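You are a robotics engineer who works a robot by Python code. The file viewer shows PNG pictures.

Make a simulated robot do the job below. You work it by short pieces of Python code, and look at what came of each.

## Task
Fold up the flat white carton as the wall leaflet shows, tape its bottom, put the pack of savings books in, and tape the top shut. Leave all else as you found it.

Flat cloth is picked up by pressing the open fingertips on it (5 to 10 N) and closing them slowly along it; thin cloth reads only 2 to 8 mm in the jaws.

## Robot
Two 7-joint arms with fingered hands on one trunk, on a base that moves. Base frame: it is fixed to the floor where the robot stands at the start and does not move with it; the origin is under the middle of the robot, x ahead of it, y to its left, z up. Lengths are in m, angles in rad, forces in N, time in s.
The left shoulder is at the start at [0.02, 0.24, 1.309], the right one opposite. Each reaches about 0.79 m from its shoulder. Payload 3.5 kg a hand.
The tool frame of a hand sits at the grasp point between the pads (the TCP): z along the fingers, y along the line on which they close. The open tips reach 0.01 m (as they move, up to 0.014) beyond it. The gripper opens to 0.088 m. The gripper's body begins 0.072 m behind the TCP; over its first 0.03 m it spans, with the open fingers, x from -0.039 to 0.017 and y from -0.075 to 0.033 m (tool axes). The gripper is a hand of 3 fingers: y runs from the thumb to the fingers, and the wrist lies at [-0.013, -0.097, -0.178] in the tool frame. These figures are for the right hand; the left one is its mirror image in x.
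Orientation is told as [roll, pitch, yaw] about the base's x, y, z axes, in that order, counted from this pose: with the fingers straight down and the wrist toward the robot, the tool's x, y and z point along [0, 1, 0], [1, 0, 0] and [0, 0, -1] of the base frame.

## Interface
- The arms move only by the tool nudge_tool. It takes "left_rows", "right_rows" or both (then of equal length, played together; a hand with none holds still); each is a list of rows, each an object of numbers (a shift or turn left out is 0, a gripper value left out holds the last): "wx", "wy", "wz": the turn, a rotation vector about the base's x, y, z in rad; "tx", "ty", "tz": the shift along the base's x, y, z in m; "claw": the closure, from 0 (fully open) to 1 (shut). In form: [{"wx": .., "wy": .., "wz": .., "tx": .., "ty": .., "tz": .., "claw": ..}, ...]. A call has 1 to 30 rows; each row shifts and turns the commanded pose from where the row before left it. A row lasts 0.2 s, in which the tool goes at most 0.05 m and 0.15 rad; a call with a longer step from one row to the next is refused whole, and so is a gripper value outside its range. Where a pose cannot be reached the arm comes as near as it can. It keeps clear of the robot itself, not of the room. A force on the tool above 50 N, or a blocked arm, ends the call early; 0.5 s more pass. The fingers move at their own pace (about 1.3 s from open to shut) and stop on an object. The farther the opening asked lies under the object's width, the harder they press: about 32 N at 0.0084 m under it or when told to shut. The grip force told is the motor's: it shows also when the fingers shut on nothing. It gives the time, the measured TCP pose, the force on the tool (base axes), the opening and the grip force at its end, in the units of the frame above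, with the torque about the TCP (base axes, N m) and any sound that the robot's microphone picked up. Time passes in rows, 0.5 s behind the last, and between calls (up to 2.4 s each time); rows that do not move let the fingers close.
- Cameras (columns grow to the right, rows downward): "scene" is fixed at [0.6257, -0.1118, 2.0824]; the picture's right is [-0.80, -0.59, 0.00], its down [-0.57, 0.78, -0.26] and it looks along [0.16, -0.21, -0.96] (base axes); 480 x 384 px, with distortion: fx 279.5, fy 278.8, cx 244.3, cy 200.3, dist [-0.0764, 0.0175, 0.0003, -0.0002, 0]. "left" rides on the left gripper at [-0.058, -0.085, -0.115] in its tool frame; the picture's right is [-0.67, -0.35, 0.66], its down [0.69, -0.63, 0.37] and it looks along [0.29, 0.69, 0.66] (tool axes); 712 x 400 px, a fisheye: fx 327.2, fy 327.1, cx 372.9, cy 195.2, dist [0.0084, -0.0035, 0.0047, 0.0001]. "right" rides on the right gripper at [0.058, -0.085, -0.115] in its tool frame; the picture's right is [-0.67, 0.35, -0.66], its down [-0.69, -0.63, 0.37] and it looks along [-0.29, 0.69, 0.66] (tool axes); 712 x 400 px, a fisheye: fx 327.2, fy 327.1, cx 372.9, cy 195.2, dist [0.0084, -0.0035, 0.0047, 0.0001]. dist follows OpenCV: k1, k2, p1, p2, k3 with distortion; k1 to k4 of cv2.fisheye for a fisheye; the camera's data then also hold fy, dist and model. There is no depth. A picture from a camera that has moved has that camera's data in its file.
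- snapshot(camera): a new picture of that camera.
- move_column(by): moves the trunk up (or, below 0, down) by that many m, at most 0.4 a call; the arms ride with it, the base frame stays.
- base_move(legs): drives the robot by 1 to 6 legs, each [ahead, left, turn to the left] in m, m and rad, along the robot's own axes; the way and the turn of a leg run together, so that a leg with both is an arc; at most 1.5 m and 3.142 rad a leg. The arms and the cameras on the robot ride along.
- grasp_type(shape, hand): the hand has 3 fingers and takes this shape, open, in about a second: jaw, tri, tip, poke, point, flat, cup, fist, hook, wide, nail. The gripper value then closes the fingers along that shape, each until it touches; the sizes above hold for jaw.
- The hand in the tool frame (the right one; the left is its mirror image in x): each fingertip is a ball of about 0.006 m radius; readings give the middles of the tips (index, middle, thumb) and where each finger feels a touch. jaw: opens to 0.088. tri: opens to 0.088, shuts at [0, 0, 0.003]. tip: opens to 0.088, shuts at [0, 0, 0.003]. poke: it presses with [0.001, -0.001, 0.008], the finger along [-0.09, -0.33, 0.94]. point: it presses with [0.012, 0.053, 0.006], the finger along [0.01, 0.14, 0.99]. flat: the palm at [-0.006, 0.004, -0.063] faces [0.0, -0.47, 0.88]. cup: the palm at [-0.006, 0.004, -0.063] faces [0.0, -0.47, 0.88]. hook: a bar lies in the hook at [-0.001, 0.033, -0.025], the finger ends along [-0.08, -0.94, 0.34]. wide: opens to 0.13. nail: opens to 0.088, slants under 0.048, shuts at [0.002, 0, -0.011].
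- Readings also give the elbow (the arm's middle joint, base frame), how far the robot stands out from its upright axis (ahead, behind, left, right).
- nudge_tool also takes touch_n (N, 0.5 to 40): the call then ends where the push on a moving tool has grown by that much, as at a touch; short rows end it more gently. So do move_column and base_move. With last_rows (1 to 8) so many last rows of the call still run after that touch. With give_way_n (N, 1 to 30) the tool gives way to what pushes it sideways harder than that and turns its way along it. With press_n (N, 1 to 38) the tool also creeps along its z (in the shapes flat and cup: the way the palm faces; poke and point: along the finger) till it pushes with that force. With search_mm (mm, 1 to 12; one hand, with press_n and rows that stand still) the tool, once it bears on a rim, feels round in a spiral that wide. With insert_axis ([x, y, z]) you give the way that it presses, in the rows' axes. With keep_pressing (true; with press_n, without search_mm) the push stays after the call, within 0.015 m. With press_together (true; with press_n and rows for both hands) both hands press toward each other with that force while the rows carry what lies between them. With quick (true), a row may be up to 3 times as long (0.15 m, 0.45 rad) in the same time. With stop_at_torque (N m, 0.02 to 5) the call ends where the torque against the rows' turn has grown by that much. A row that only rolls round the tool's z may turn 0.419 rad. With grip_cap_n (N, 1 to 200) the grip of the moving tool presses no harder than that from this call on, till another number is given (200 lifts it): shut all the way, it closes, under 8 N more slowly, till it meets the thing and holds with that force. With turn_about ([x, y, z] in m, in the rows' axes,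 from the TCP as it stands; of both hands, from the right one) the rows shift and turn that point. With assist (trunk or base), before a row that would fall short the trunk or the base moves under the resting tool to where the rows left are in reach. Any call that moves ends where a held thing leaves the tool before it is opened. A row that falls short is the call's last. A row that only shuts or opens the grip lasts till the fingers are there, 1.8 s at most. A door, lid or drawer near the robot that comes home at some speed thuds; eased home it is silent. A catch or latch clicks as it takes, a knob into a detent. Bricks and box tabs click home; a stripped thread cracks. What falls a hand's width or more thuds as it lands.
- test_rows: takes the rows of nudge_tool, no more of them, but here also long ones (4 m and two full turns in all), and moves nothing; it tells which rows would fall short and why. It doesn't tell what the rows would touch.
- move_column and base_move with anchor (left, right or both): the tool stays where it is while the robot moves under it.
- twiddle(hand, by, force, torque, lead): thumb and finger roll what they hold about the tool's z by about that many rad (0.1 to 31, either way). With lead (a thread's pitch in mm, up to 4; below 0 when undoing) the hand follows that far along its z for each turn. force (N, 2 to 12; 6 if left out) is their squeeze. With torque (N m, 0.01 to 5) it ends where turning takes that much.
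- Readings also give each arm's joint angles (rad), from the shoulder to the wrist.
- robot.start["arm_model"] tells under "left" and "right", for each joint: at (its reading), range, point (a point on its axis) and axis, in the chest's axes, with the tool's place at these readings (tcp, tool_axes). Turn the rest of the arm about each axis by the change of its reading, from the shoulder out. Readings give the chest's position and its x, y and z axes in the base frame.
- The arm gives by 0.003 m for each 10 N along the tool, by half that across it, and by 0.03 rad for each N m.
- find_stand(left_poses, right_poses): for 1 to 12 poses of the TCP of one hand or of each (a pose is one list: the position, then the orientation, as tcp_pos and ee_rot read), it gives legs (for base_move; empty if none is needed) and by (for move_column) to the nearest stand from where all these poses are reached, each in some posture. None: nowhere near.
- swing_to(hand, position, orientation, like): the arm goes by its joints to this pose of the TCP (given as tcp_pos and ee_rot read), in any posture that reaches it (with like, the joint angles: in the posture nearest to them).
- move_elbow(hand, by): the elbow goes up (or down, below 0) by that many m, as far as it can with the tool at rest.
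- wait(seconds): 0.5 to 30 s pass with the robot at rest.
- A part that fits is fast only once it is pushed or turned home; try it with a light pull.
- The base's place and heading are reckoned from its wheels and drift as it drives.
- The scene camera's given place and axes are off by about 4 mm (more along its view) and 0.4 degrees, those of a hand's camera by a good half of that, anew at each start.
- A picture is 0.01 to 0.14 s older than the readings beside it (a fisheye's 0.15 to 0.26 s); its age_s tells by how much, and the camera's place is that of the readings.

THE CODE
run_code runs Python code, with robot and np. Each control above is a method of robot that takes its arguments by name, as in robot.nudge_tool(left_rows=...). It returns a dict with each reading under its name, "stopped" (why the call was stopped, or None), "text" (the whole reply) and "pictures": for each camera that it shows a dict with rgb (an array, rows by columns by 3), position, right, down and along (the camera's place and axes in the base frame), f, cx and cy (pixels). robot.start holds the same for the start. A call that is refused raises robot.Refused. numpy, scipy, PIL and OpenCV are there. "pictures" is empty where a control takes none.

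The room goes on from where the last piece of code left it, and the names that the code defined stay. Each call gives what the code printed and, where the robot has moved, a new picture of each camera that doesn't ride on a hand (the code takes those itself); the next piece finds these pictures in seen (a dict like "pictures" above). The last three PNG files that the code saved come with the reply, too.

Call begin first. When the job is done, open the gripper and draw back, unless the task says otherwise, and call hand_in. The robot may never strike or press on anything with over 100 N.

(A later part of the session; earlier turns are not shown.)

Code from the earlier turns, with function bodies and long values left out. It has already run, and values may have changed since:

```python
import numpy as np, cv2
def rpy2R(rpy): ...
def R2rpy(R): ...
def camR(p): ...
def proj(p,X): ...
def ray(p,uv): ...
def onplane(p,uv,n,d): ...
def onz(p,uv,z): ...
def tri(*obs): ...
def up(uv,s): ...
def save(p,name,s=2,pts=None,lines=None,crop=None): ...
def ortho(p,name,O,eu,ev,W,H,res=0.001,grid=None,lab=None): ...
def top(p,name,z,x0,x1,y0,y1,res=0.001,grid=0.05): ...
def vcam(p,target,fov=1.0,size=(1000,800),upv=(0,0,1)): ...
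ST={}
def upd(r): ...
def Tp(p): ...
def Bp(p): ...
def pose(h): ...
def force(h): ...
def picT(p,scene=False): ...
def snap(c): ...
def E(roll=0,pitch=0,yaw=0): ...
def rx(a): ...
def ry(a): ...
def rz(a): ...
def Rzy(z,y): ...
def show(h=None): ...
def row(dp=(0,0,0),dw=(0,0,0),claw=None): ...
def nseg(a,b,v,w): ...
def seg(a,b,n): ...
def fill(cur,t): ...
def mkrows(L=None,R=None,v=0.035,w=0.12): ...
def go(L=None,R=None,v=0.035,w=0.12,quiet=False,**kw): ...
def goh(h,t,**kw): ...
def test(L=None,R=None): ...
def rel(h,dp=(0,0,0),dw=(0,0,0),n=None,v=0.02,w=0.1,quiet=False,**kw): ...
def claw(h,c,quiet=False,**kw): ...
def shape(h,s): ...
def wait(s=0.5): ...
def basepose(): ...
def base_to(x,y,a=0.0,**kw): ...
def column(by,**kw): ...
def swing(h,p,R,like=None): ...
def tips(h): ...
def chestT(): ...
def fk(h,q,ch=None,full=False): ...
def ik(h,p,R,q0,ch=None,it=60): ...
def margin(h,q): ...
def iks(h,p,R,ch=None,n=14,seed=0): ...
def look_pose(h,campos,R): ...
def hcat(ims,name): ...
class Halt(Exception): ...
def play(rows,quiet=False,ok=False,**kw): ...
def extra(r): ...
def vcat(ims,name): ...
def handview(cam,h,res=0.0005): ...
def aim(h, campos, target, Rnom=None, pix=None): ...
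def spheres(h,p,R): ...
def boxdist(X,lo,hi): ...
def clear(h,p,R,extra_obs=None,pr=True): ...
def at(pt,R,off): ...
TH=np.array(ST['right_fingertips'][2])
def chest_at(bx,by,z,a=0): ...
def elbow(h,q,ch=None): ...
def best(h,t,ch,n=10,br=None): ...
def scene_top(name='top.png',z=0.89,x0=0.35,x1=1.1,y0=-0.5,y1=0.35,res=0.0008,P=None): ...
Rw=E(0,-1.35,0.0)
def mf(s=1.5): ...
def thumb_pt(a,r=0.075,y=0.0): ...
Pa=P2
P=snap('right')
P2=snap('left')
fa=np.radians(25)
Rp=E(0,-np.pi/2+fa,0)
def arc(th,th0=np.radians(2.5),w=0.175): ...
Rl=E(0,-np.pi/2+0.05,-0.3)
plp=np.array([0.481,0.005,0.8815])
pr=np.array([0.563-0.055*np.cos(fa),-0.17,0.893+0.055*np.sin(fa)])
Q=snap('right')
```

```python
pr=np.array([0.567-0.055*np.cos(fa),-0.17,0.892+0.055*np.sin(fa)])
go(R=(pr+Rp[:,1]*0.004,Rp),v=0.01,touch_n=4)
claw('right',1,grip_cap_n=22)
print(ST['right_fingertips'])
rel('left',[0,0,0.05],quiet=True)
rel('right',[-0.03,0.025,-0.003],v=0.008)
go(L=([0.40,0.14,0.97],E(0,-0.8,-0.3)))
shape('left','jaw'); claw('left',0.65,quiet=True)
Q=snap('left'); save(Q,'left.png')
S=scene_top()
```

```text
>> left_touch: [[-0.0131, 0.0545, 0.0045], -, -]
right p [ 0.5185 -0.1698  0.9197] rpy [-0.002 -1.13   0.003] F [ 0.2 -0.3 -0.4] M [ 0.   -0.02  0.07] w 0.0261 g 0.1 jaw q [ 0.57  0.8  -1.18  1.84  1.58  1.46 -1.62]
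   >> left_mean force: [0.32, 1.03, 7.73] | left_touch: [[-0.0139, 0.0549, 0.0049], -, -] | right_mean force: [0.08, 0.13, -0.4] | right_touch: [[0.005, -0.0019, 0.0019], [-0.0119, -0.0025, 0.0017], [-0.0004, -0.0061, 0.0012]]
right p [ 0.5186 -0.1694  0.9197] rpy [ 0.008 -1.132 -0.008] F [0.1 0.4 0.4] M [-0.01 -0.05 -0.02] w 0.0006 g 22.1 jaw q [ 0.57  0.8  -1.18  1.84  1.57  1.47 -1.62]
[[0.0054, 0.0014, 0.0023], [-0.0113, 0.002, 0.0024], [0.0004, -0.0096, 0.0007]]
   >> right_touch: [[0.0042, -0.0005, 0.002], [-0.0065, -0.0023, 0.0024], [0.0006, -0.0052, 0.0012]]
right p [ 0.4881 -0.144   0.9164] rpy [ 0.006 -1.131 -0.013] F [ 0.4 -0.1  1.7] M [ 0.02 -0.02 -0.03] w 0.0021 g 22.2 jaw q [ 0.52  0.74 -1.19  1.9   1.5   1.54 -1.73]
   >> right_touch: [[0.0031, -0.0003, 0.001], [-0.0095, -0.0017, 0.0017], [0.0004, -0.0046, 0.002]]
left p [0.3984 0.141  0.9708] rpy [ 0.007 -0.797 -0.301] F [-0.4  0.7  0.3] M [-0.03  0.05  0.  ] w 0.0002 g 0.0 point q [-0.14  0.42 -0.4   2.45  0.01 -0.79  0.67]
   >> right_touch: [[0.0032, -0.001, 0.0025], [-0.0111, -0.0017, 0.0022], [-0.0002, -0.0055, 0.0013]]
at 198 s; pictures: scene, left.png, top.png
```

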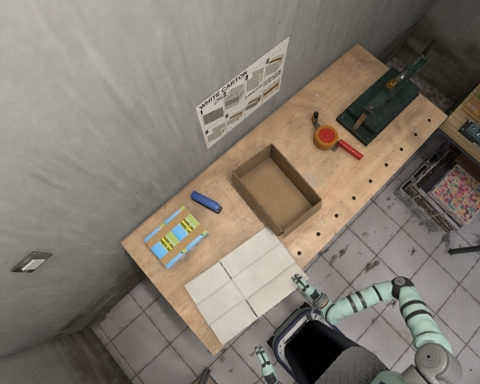

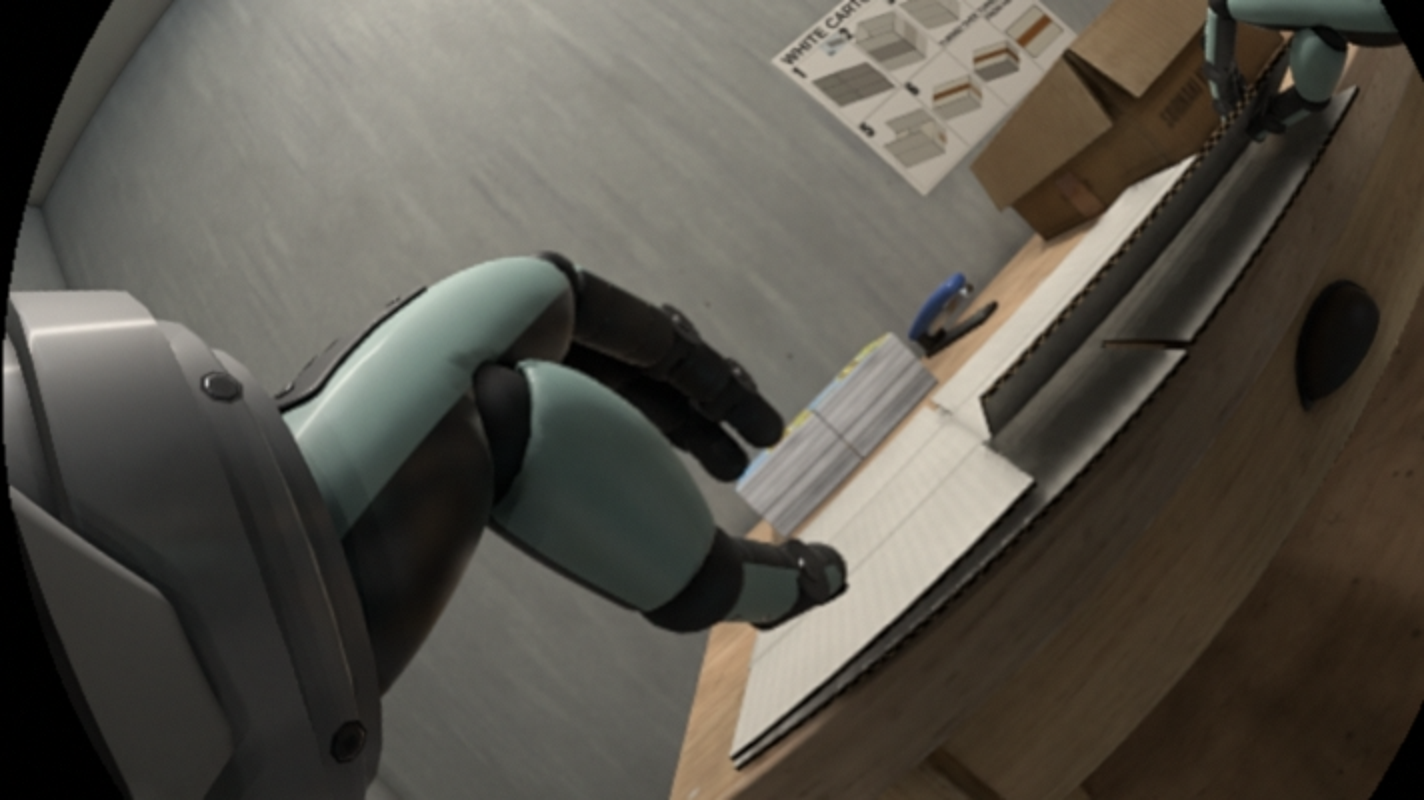

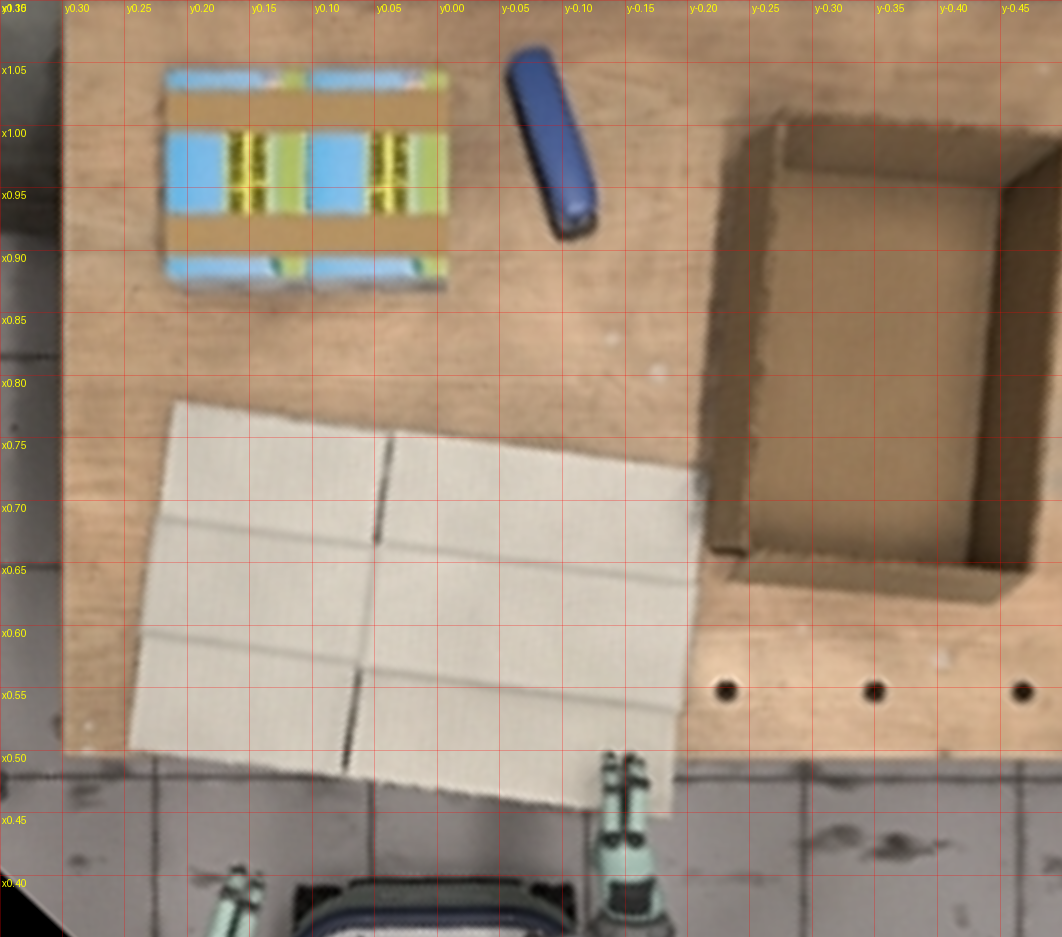

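```python
claw('left',1,quiet=True,grip_cap_n=22)
Rd=E(0,-0.2,-0.3)
go(L=([0.57,0.19,0.915],Rd),quiet=True)
rel('left',[0,0,-0.025],v=0.002,touch_n=2.5)
rel('left',[0,0,-0.001],quiet=True); print(mf(1))
rel('left',[-0.048,-0.008,0],v=0.005); print(mf(1))
rel('left',[0,0,0.05],quiet=True)
go(L=([0.42,0.16,0.96],E(0,-0.7,-0.3)),quiet=True)
S=scene_top()
```

```text
>> right_touch: [[0.0053, -0.0009, 0.0021], [-0.0107, -0.0014, 0.002], [-0.0008, -0.0052, 0.0007]] | stopped in row 10 (left hand): the force on the tool changed by as much as was asked; the commanded pose now lies on the row's line, as far along as the tool got
left p [0.5712 0.1917 0.8988] rpy [-0.004 -0.201 -0.299] F [ 0.6 -0.3  0.5] M [-0.03  0.   -0.03] w 0.0 g 21.9 jaw q [ 0.56  0.56 -0.35  1.71  0.85 -1.28  0.64]
(array([ 0.6842, -0.0178,  2.73  ]), array([ 0.1744, -0.1207,  0.97  ]))
   >> right_touch: [[0.0047, -0.0009, 0.0016], [-0.0105, -0.0018, 0.0025], [-0.001, -0.0043, 0.0011]]
left p [0.5228 0.1819 0.8995] rpy [-0.004 -0.206 -0.297] F [0.3 0.2 1.3] M [-0.01 -0.02  0.02] w 0.0 g 21.6 jaw q [ 0.44  0.57 -0.35  1.91  0.82 -1.37  0.74]
(array([-0.5143,  0.313 ,  1.3   ]), array([0.1234, 0.4392, 0.57  ]))
at 212 s; pictures: scene, top.png
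```

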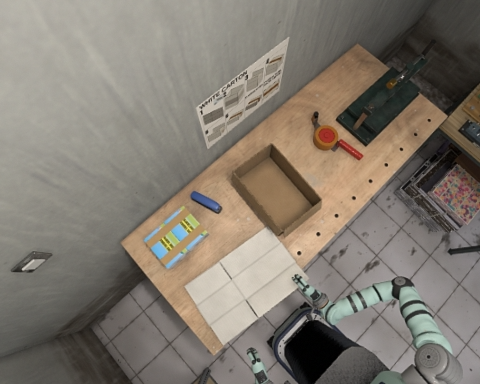

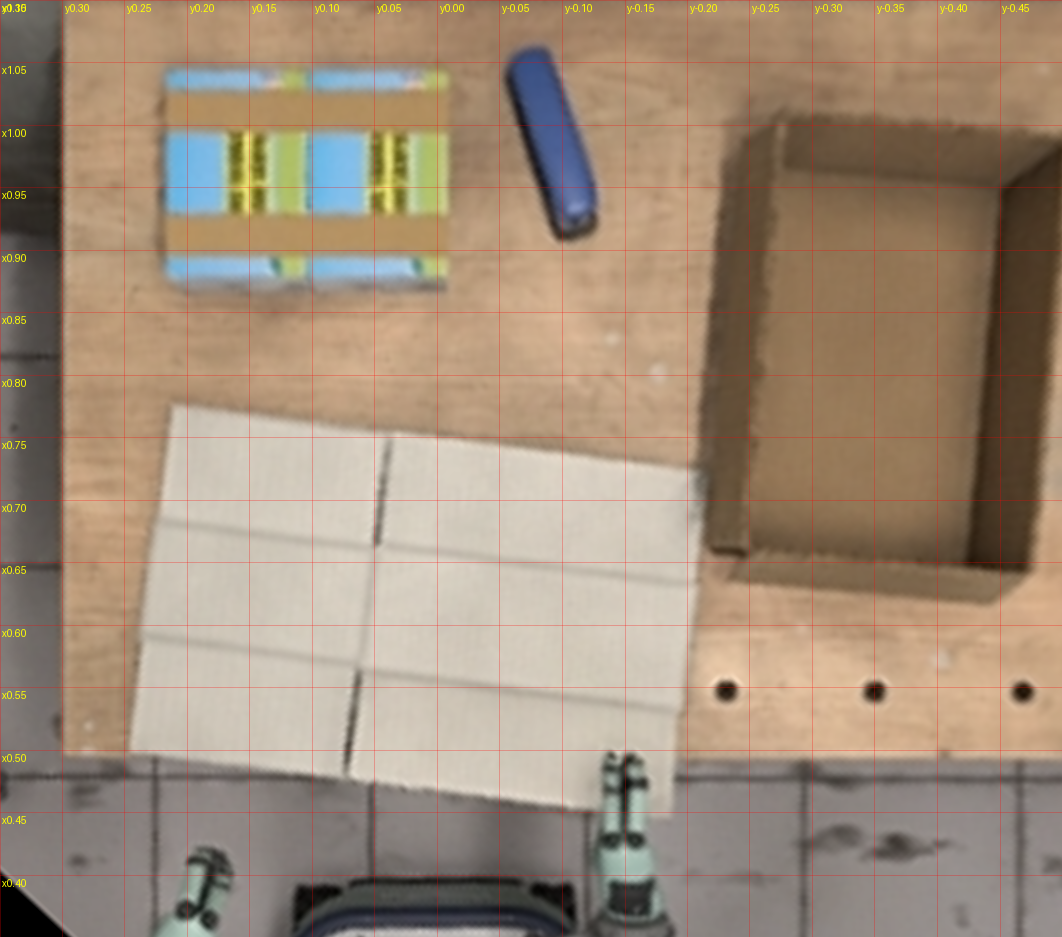

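```python
claw('left',0.68,quiet=True)
Rl=E(0,-np.pi/2+0.03,-0.25); plp=np.array([0.481,0.018,0.8825])
test(L=[(plp-Rl[:,2]*0.04,Rl)])
go(L=[(plp-Rl[:,2]*0.04,Rl)],v=0.02)
Q=snap('left'); save(Q,'left.png',pts=[plp,[0.468,-0.012,0.8815],[0.495,0.0,0.88],[0.495,0.1,0.88]])
Q2=snap('right'); save(Q2,'right.png',pts=list(tips('left'))+[plp])
```

```text
TEST 3 every row is in reach
left fingertips at the last pose, as now bent (base frame): [[0.441, -0.058, 0.904], [0.447, -0.045, 0.904], [0.441, -0.052, 0.864]]
   >> right_touch: [[0.0046, -0.001, 0.0017], [-0.011, -0.0023, 0.0014], [-0.0018, -0.0049, 0.0013]]
left p [0.4417 0.0265 0.8844] rpy [-0.052 -1.543 -0.197] F [-0.8 -0.3  0.4] M [0.01 0.01 0.01] w 0.0264 g 0.1 jaw q [ 0.27  0.27 -0.97  1.37 -1.84 -1.35  2.79]
at 218 s; pictures: scene, left.png, right.png
```

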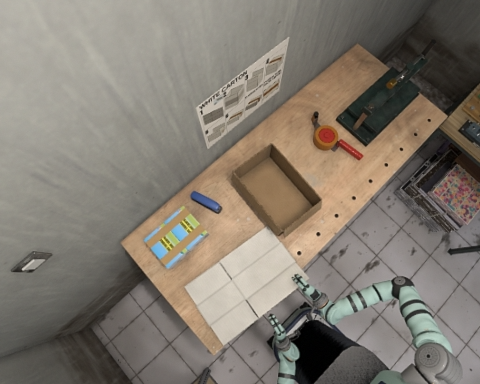

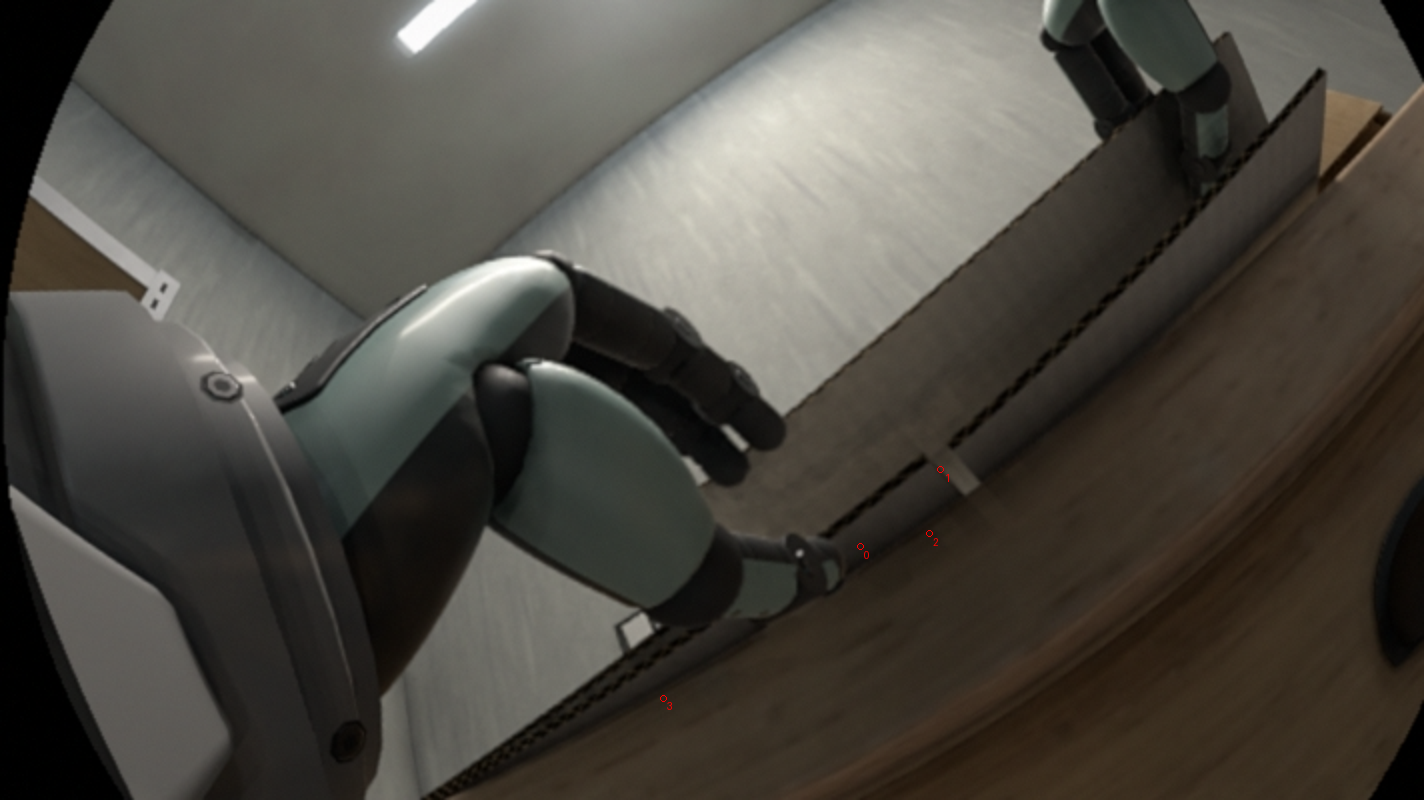

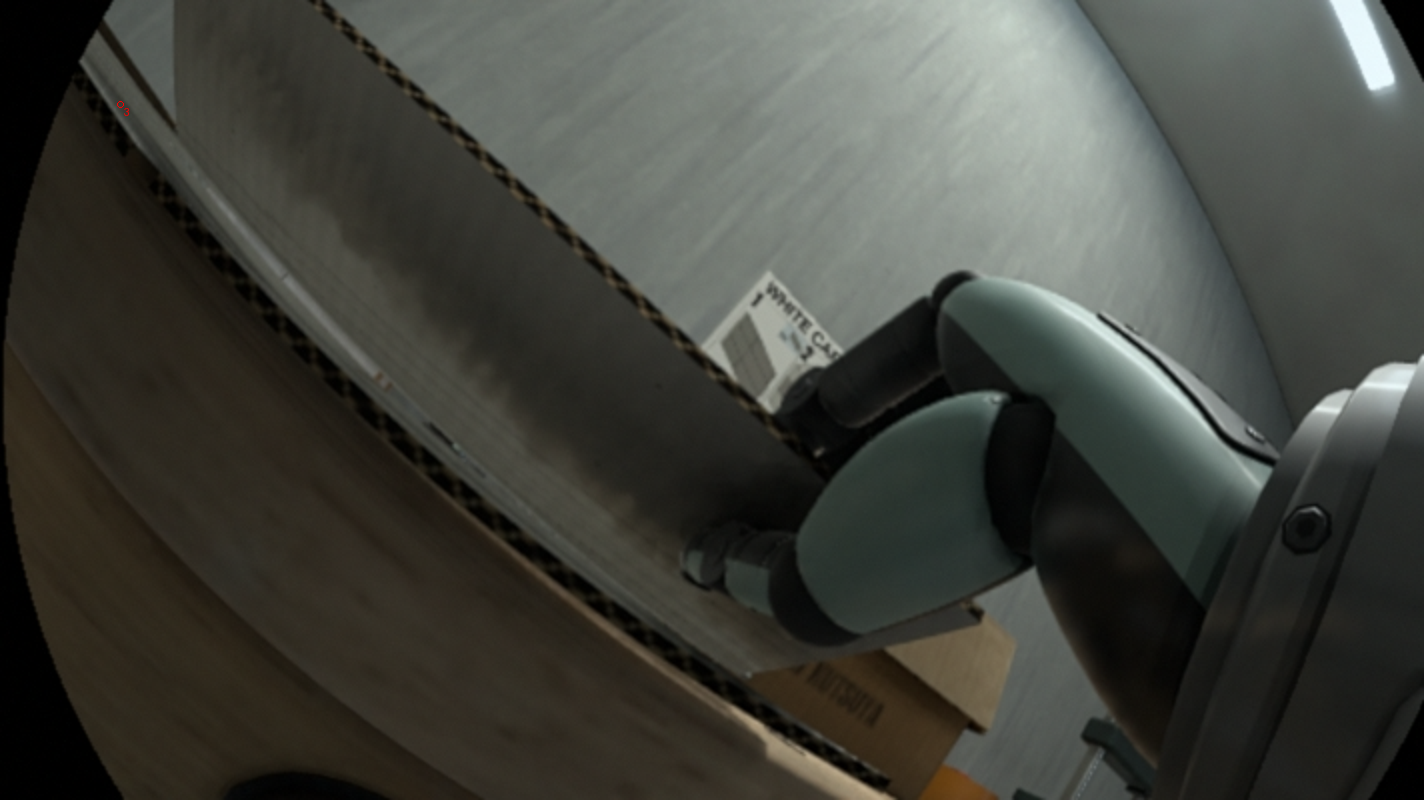

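```python
go(L=(plp+[0,0.002,0],Rl),v=0.008,touch_n=4)
claw('left',1,grip_cap_n=25)
go(L=(pose('left')[0]+[-0.021,-0.003,0],rz(0.1)@pose('left')[1]),R=(None,rz(0.08)@pose('right')[1]),v=0.004)
print(mf(1))
S=scene_top()
```

```text
>> right_touch: [[0.0043, -0.0017, 0.002], [-0.0112, -0.0012, 0.0025], [-0.0022, -0.0047, 0.0009]]
left p [0.4814 0.0224 0.8825] rpy [-0.028 -1.543 -0.219] F [-0.4  0.5 -0.6] M [ 0.02 -0.02 -0.01] w 0.0264 g 0.1 jaw q [ 0.36  0.22 -0.94  1.23 -1.82 -1.35  2.85]
   >> left_mean force: [-0.09, -0.07, 0.92] | left_touch: [[-0.002, 0.0005, 0.0034], [0.0088, 0.0004, 0.003], [-0.0005, -0.0029, 0.0013]] | right_mean force: [0.07, 0.02, 0.89] | right_touch: [[0.0036, -0.0011, 0.0017], [-0.011, -0.0031, 0.0022], [-0.0005, -0.0059, 0.0004]]
left p [0.4804 0.0204 0.8829] rpy [-0.031 -1.544 -0.217] F [ 1.2 -1.2  1.8] M [ 0.04 -0.01 -0.02] w 0.0002 g 25.3 jaw q [ 0.36  0.22 -0.94  1.23 -1.82 -1.35  2.85]
   >> left_touch: [[-0.006, 0.0009, 0.0037], [0.0123, 0.0017, 0.0028], [-0.0001, -0.0032, 0.0023]] | right_touch: [[0.0036, -0.0013, 0.0024], [-0.0104, -0.0025, 0.0016], [-0.0019, -0.0051, 0.001]]
left p [0.4618 0.0172 0.8829] rpy [-0.006 -1.54  -0.144] F [1.8 2.6 2.5] M [ 0.03 -0.07  0.03] w 0.0002 g 24.8 jaw q [ 0.3   0.17 -0.93  1.27 -1.81 -1.4   2.74]
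right p [ 0.4903 -0.1471  0.9157] rpy [ 0.015 -1.13   0.061] F [-0.9 -2.5 -0.4] M [-0.01 -0.01  0.03] w 0.0001 g 21.8 jaw q [ 0.55  0.8  -1.22  1.91  1.52  1.47 -1.63]
(array([1.4074, 3.2139, 2.45  ]), array([-0.0505, -3.1296,  0.    ]))
at 224 s; pictures: scene, top.png
```

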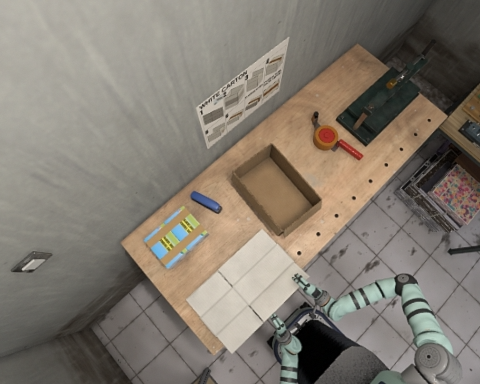

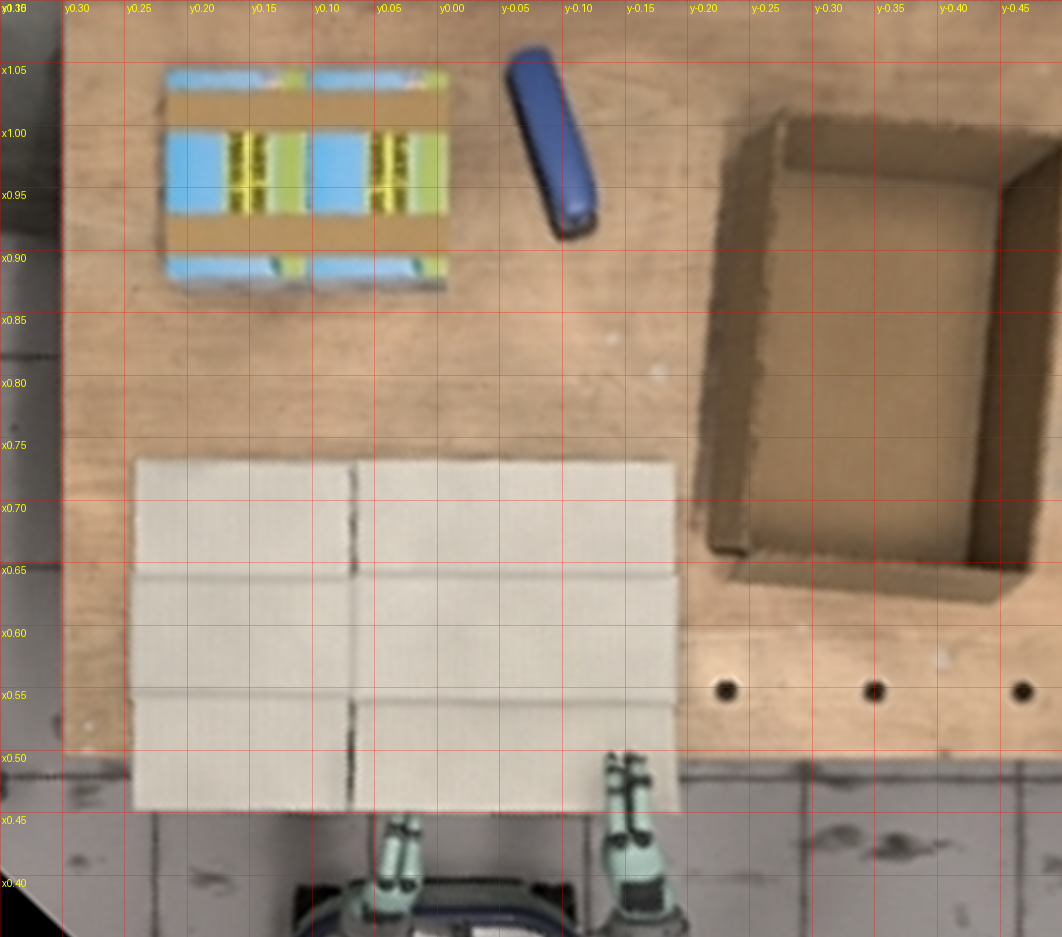

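```python
claw('left',0.78,quiet=True)
go(L=([0.481,0.022,0.8825],None),v=0.005,touch_n=4,quiet=True)
claw('left',1,grip_cap_n=28)
print(mf(1))
th=np.radians(2.5)
def open_to(deg,step=2.0):
    global th
    tgt=np.radians(deg); n=int(np.ceil(abs(tgt-th)/np.radians(step))); A=np.linspace(th,tgt,n+1)
    r=play({'right':[row(arc(A[i+1],A[i])) for i in range(n)]},quiet=True); th=tgt
    print(deg,pose('right')[0],mf(1),ST['left_width'],ST['right_width'])
for d in(10,20,30): open_to(d)
Q=snap('left'); save(Q,'left.png')
Q2=snap('right'); save(Q2,'right.png')
```

```text
>> left_mean force: [-0.38, 0.31, 0.24] | left_touch: [[-0.0051, 0.0013, 0.004], [0.0098, 0.0013, 0.0033], [0.0004, -0.0021, 0.0017]] | right_mean force: [-0.05, 0.56, 0.26] | right_touch: [[0.0045, -0.0026, 0.0027], [-0.0108, -0.0018, 0.0018], [-0.0012, -0.0054, 0.0011]]
left p [0.4785 0.0213 0.8823] rpy [-0.011 -1.539 -0.138] F [ 0.6 -1.7  0.9] M [-0.01 -0.05  0.01] w 0.0 g 28.5 jaw q [ 0.34  0.16 -0.91  1.22 -1.8  -1.39  2.77]
(array([0.6671, 0.8024, 0.41  ]), array([ 0.1101, -0.7728,  0.33  ]))
10 [ 0.4902 -0.1427  0.9398] (array([-0.2202,  0.9865,  0.63  ]), array([ 0.2695, -1.6484, -0.89  ])) 0.0 0.0001
20 [ 0.4889 -0.1342  0.9675] (array([0.3029, 2.0778, 0.76  ]), array([-0.0005, -2.3989, -0.77  ])) 0.0 0.0
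30 [ 0.489  -0.1231  0.9958] (array([-0.4914,  2.3093,  0.9   ]), array([ 0.5021, -2.4802, -0.59  ])) 0.0 0.0
at 237 s; pictures: scene, left.png, right.png
```

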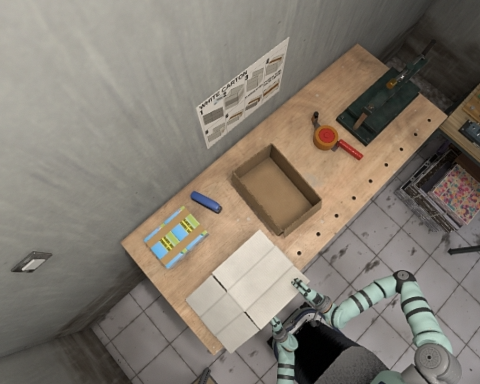

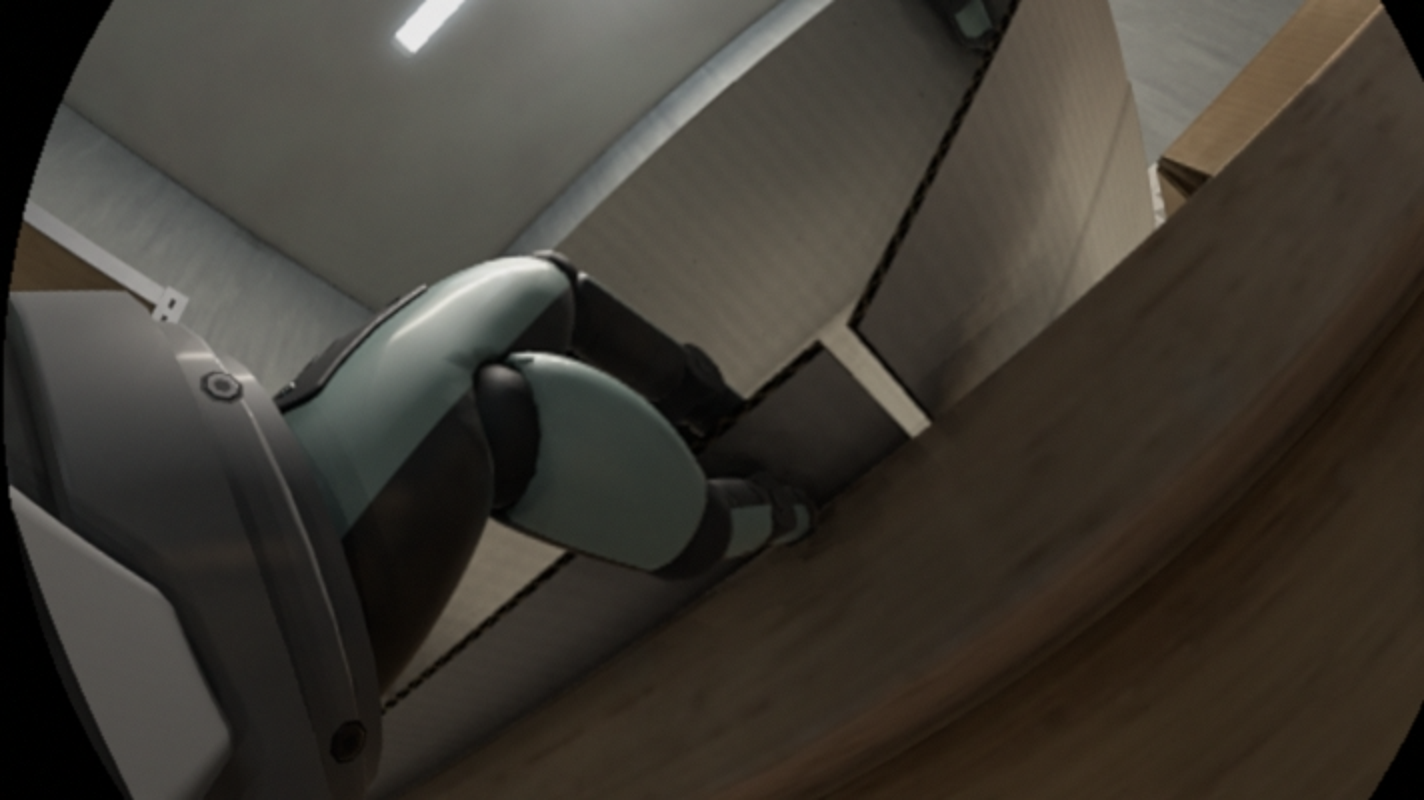

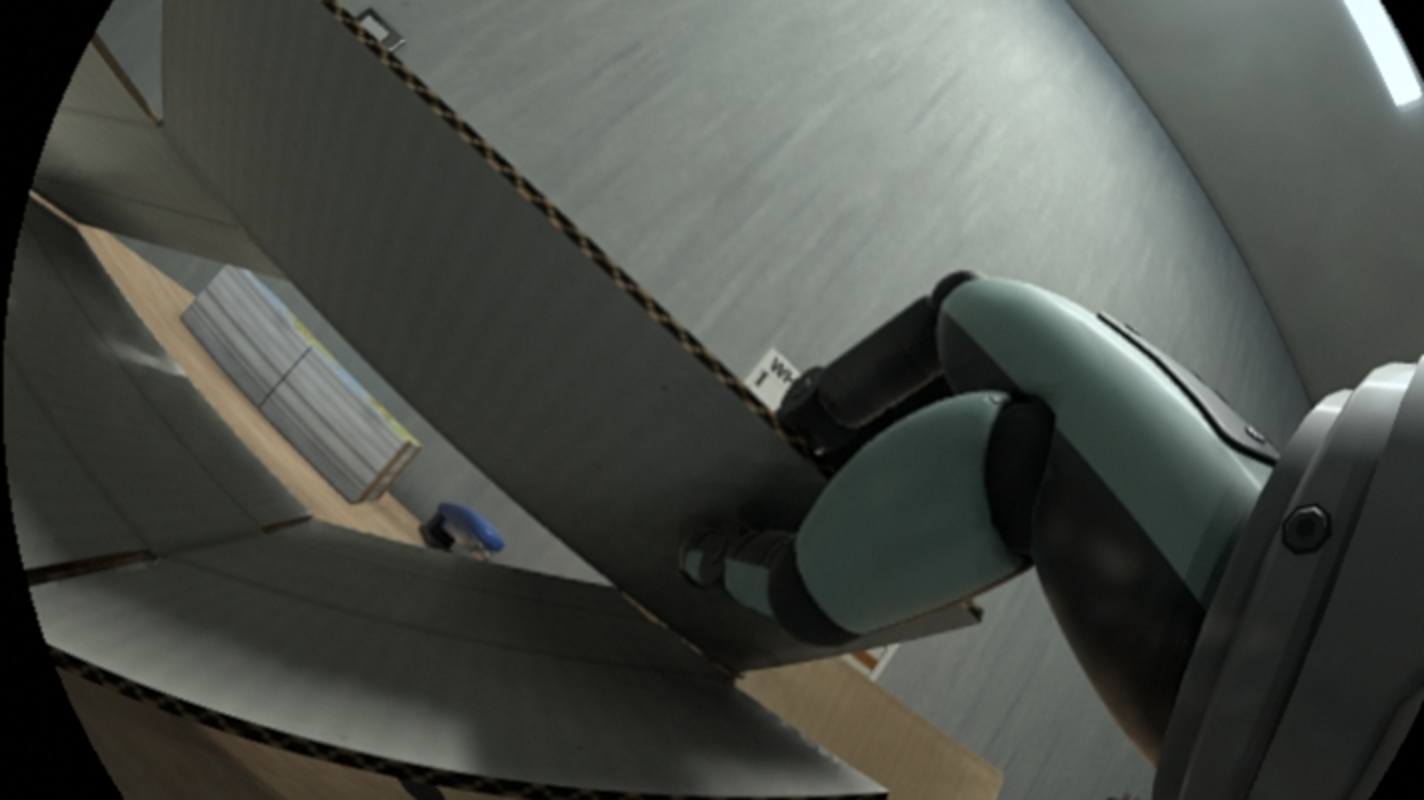

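```python
for d in(45,60,75,90): open_to(d,3)
Q2=snap('right'); save(Q2,'right.png'); show()
```

```text
45 [ 0.4893 -0.0957  1.0329] (array([-0.4253,  3.287 ,  0.75  ]), array([ 0.031 , -4.1922,  1.66  ])) 0.0 0.0
60 [ 0.4902 -0.058   1.0615] (array([-0.0138,  2.9248,  0.64  ]), array([-0.8895, -3.2111,  2.6   ])) 0.0 0.0001
75 [ 0.4885 -0.0159  1.079 ] (array([0.3681, 2.5572, 0.57  ]), array([ 0.0486, -2.2781,  2.84  ])) 0.0 0.0001
90 [0.4893 0.0326 1.0853] (array([0.0016, 1.1082, 0.15  ]), array([ 0.1128, -0.9552,  3.63  ])) 0.0 0.0
left p [0.4795 0.0217 0.8826] rpy [-0.058 -1.541 -0.091] F [-0.5  0.8 -0.6] M [-0.02 -0.02 -0.03] w 0.0 g 27.9 jaw q [ 0.34  0.16 -0.91  1.21 -1.8  -1.39  2.77]
right p [0.4888 0.0321 1.0852] rpy [ 0.009 -1.136  0.064] F [-0.1 -0.7  4.2] M [-0.05 -0.09  0.  ] w 0.0 g 22.3 jaw q [ 0.83  0.3  -1.07  2.02  1.73  1.7  -2.42]
at 247 s; pictures: scene, right.png
```

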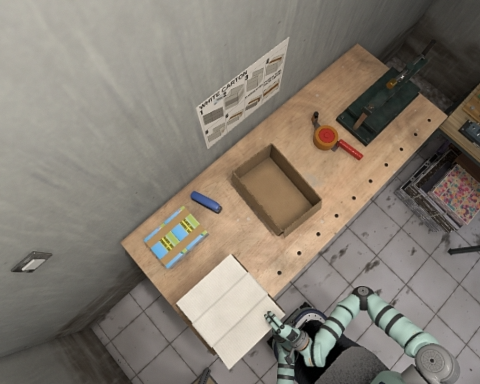

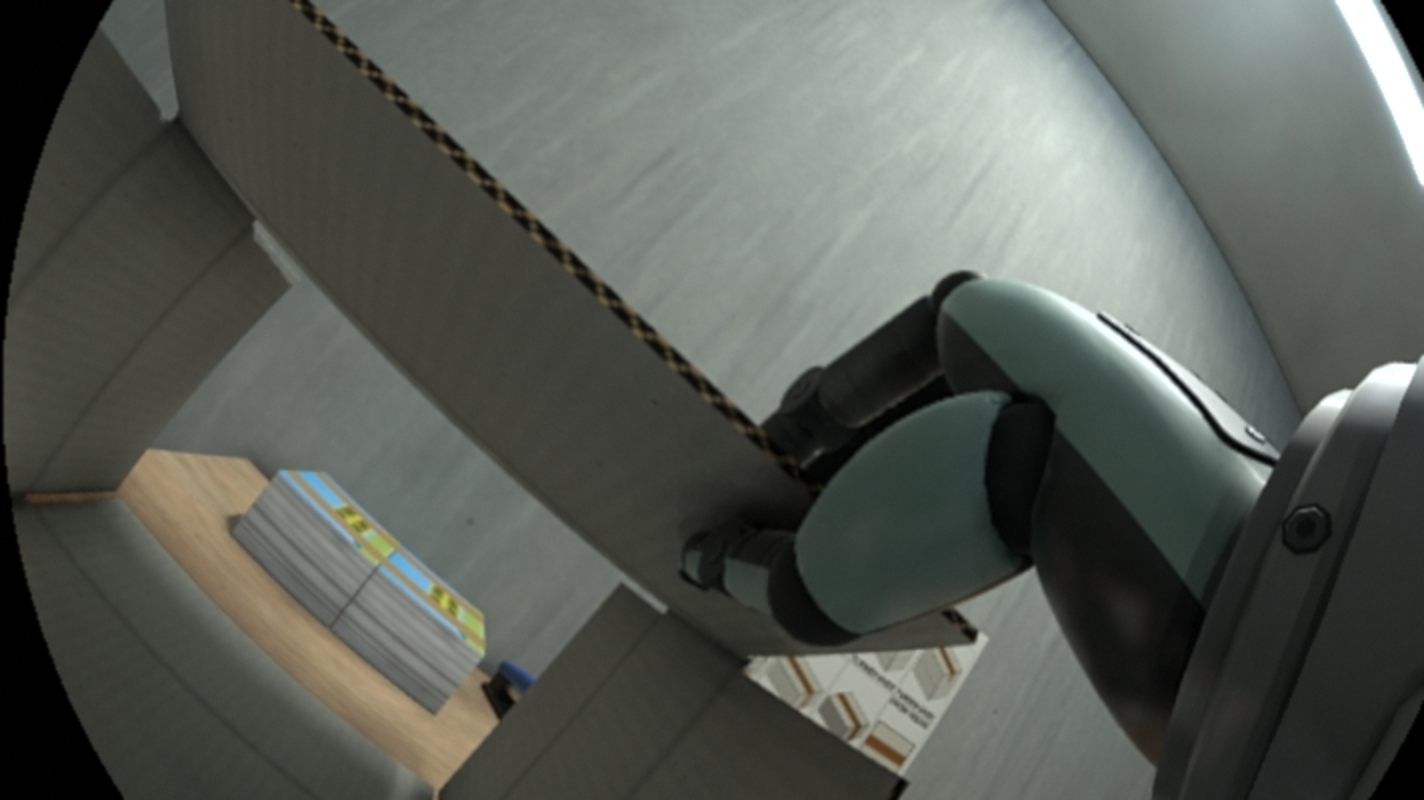

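```python
rel('right',[0,0,0.004],n=2,quiet=True); print(mf(2))
for d in(102,114): open_to(d,3)
print(mf(2))
for d in(102,90): open_to(d,3); print(mf(3))
Q2=snap('right'); save(Q2,'right.png'); show()
```

```text
(array([-0.628 ,  0.8818,  0.77  ]), array([ 0.6611, -0.8961, -0.38  ]))
102 [0.489  0.0663 1.0843] (array([-0.6235,  0.4659,  0.34  ]), array([ 0.3318, -0.0921,  2.12  ])) 0.0 0.0
114 [0.4882 0.1021 1.0734] (array([-0.0957,  0.0232,  0.55  ]), array([0.0581, 0.407 , 3.    ])) 0.0 0.0
(array([ 0.0743, -0.2406,  0.8   ]), array([-0.1396,  0.432 ,  3.04  ]))
102 [0.4885 0.068  1.0836] (array([-0.4598,  0.1806,  0.62  ]), array([ 0.3363, -0.2844,  2.02  ])) 0.0 0.0
(array([-0.1441,  0.9597,  0.56  ]), array([ 0.3551, -0.22  ,  1.69  ]))
90 [0.4903 0.0319 1.0868] (array([-0.2318,  0.8828,  0.99  ]), array([-0.0098, -0.449 ,  1.01  ])) 0.0 0.0
(array([-0.2622,  0.8264,  0.86  ]), array([ 0.1637, -0.1735,  1.06  ]))
left p [0.4795 0.0217 0.8828] rpy [-0.095 -1.538 -0.054] F [0.2 0.4 1.4] M [-0.07 -0.05  0.  ] w 0.0 g 28.4 jaw q [ 0.34  0.16 -0.91  1.22 -1.8  -1.39  2.77]
right p [0.4903 0.0322 1.0868] rpy [ 0.011 -1.134  0.064] F [ 0.   0.  -0.2] M [0.01 0.01 0.02] w 0.0 g 21.1 jaw q [ 0.84  0.3  -1.07  2.02  1.74  1.72 -2.43]
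at 268 s; pictures: scene, right.png
```

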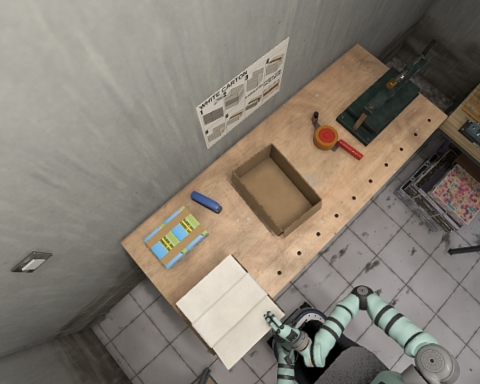

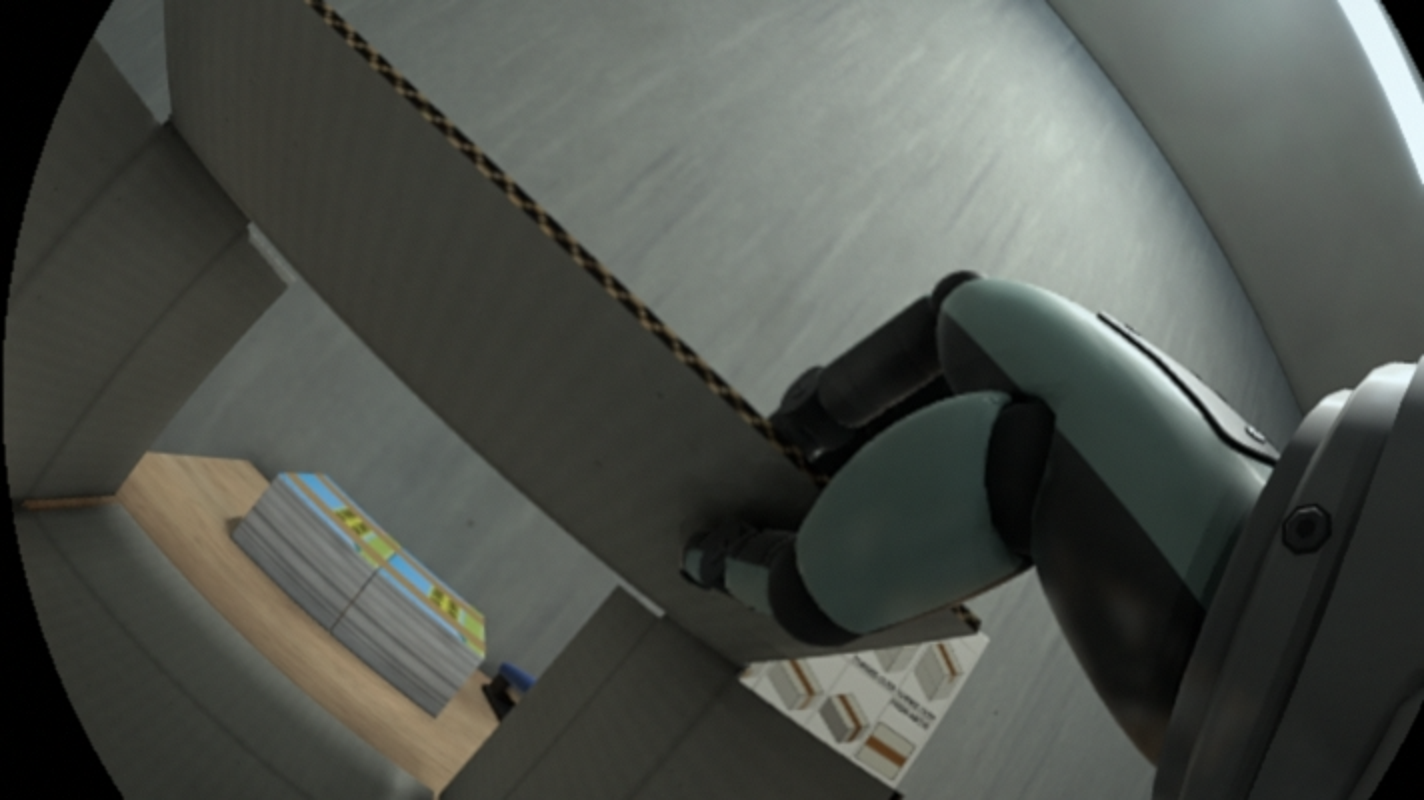

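```python
open_to(114,3); rel('right',[0,0.002,0.002],n=1,quiet=True)
open_to(130,3); print(mf(3))
open_to(110,3); print(mf(3)); rel('right',[0,-0.002,-0.002],n=1,quiet=True)
open_to(90,3); print(mf(4))
Q2=snap('right'); save(Q2,'right.png'); show()
ortho(Q2,'v1.png',[0.64,0.3,1.1],[0,-1,0],[0,0,-1],0.36,0.25,res=0.0004,grid=0.02)
```

```text
114 [0.4887 0.1018 1.0737] (array([-0.0608, -0.3363,  1.16  ]), array([0.4356, 0.2317, 2.24  ])) 0.0 0.0
130 [0.4878 0.1446 1.049 ] (array([-0.3389, -0.763 ,  1.4   ]), array([0.1814, 0.958 , 2.65  ])) 0.0 0.0
(array([-0.3433, -1.2415,  1.34  ]), array([0.2878, 1.3229, 2.59  ]))
110 [0.4881 0.0925 1.0781] (array([-1.2237,  1.0275,  2.36  ]), array([ 0.9964, -0.0016, -0.95  ])) 0.0 0.0
(array([-0.586 ,  1.0419,  2.52  ]), array([ 0.6897, -0.3827, -0.71  ]))
90 [0.4884 0.0301 1.0876] (array([-0.238 ,  0.7495,  2.46  ]), array([0.0358, 0.1386, 1.54  ])) 0.0 0.0
(array([-0.2711,  0.652 ,  2.34  ]), array([0.1654, 0.1521, 1.59  ]))
left p [0.4795 0.0216 0.8829] rpy [-0.096 -1.538 -0.052] F [-1.1  0.5  2.9] M [-0.09 -0.04 -0.03] w 0.0 g 27.9 jaw q [ 0.34  0.16 -0.91  1.22 -1.8  -1.39  2.77]
right p [0.4885 0.0302 1.0876] rpy [ 0.011 -1.132  0.065] F [0.1 0.2 2.1] M [ 0.02 -0.03  0.01] w 0.0 g 22.2 jaw q [ 0.84  0.3  -1.06  2.02  1.74  1.71 -2.43]
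at 291 s; pictures: scene, right.png, v1.png
```

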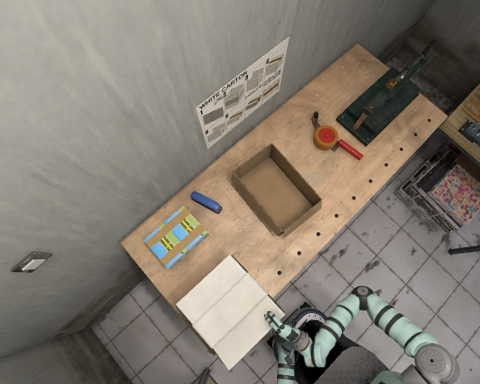

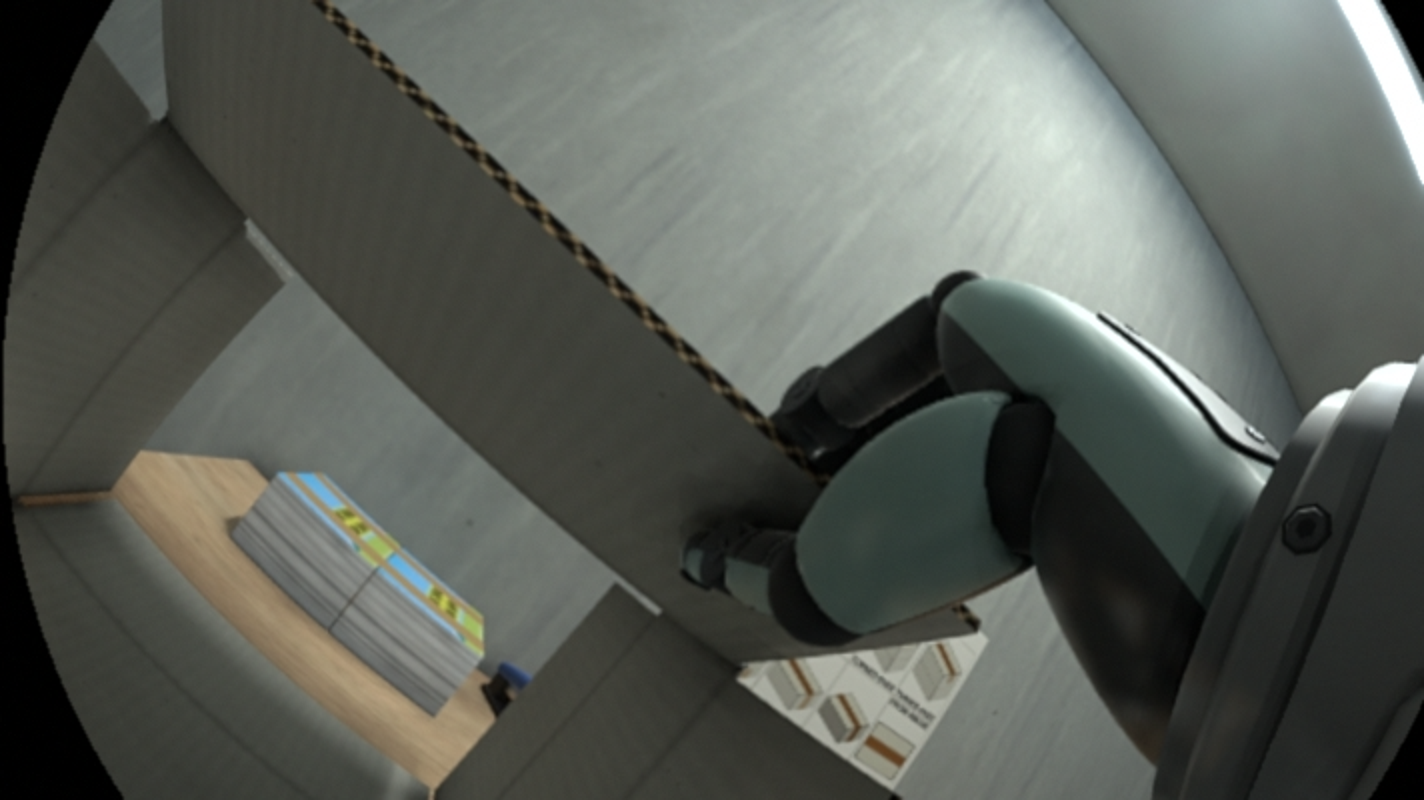

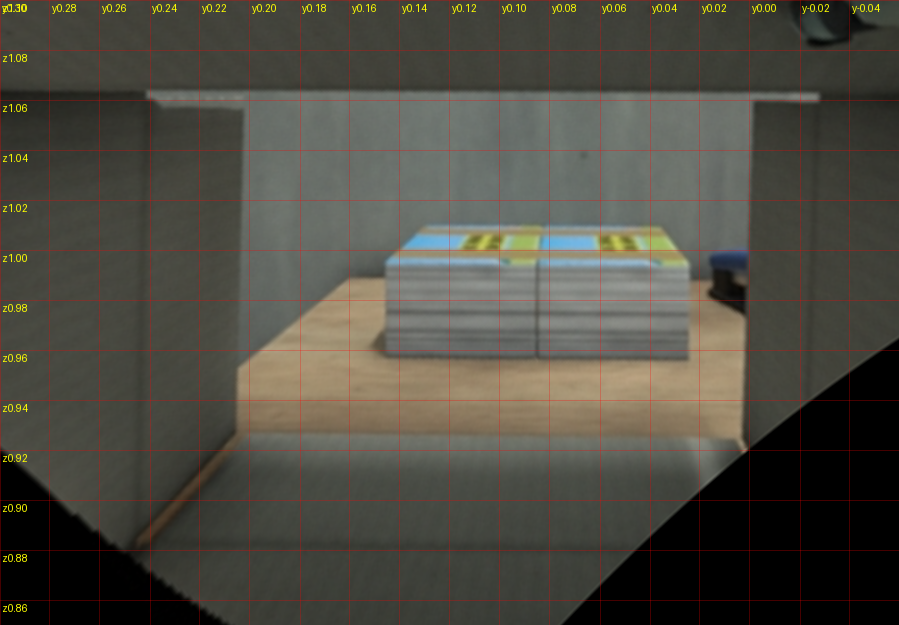

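```python
claw('right',0.7,quiet=True)
p,R=pose('right'); go(R=(p-R[:,2]*0.07,None),v=0.015,quiet=True)
wait(3)
go(R=([0.43,0.02,1.10],E(0,-0.75,0.15)))
Q2=snap('right'); save(Q2,'right.png')
ortho(Q2,'v1.png',[0.542,0.3,1.1],[0,-1,0],[0,0,-1],0.36,0.25,res=0.0004,grid=0.02)
S=scene_top(z=1.06)
```

```text
>> left_mean force: [-0.14, 0.52, 2.49] | left_touch: [[-0.0051, 0.0003, 0.0047], [0.0083, 0.0007, 0.0036], [-0.0007, -0.0017, 0.0017]] | right_mean force: [0.12, -0.03, -0.06]
   >> left_touch: [[-0.0051, 0.0005, 0.0041], [0.0088, 0.0009, 0.0036], [0.0002, -0.0021, 0.0021]]
right p [0.4292 0.0196 1.1013] rpy [-0.005 -0.758  0.156] F [ 0.2  0.1 -0.3] M [-0.    0.01 -0.02] w 0.0238 g 0.0 jaw q [ 0.86  0.24 -0.91  2.31  1.95  2.16 -3.  ]
at 297 s; pictures: scene, right.png, v1.png, top.png
```

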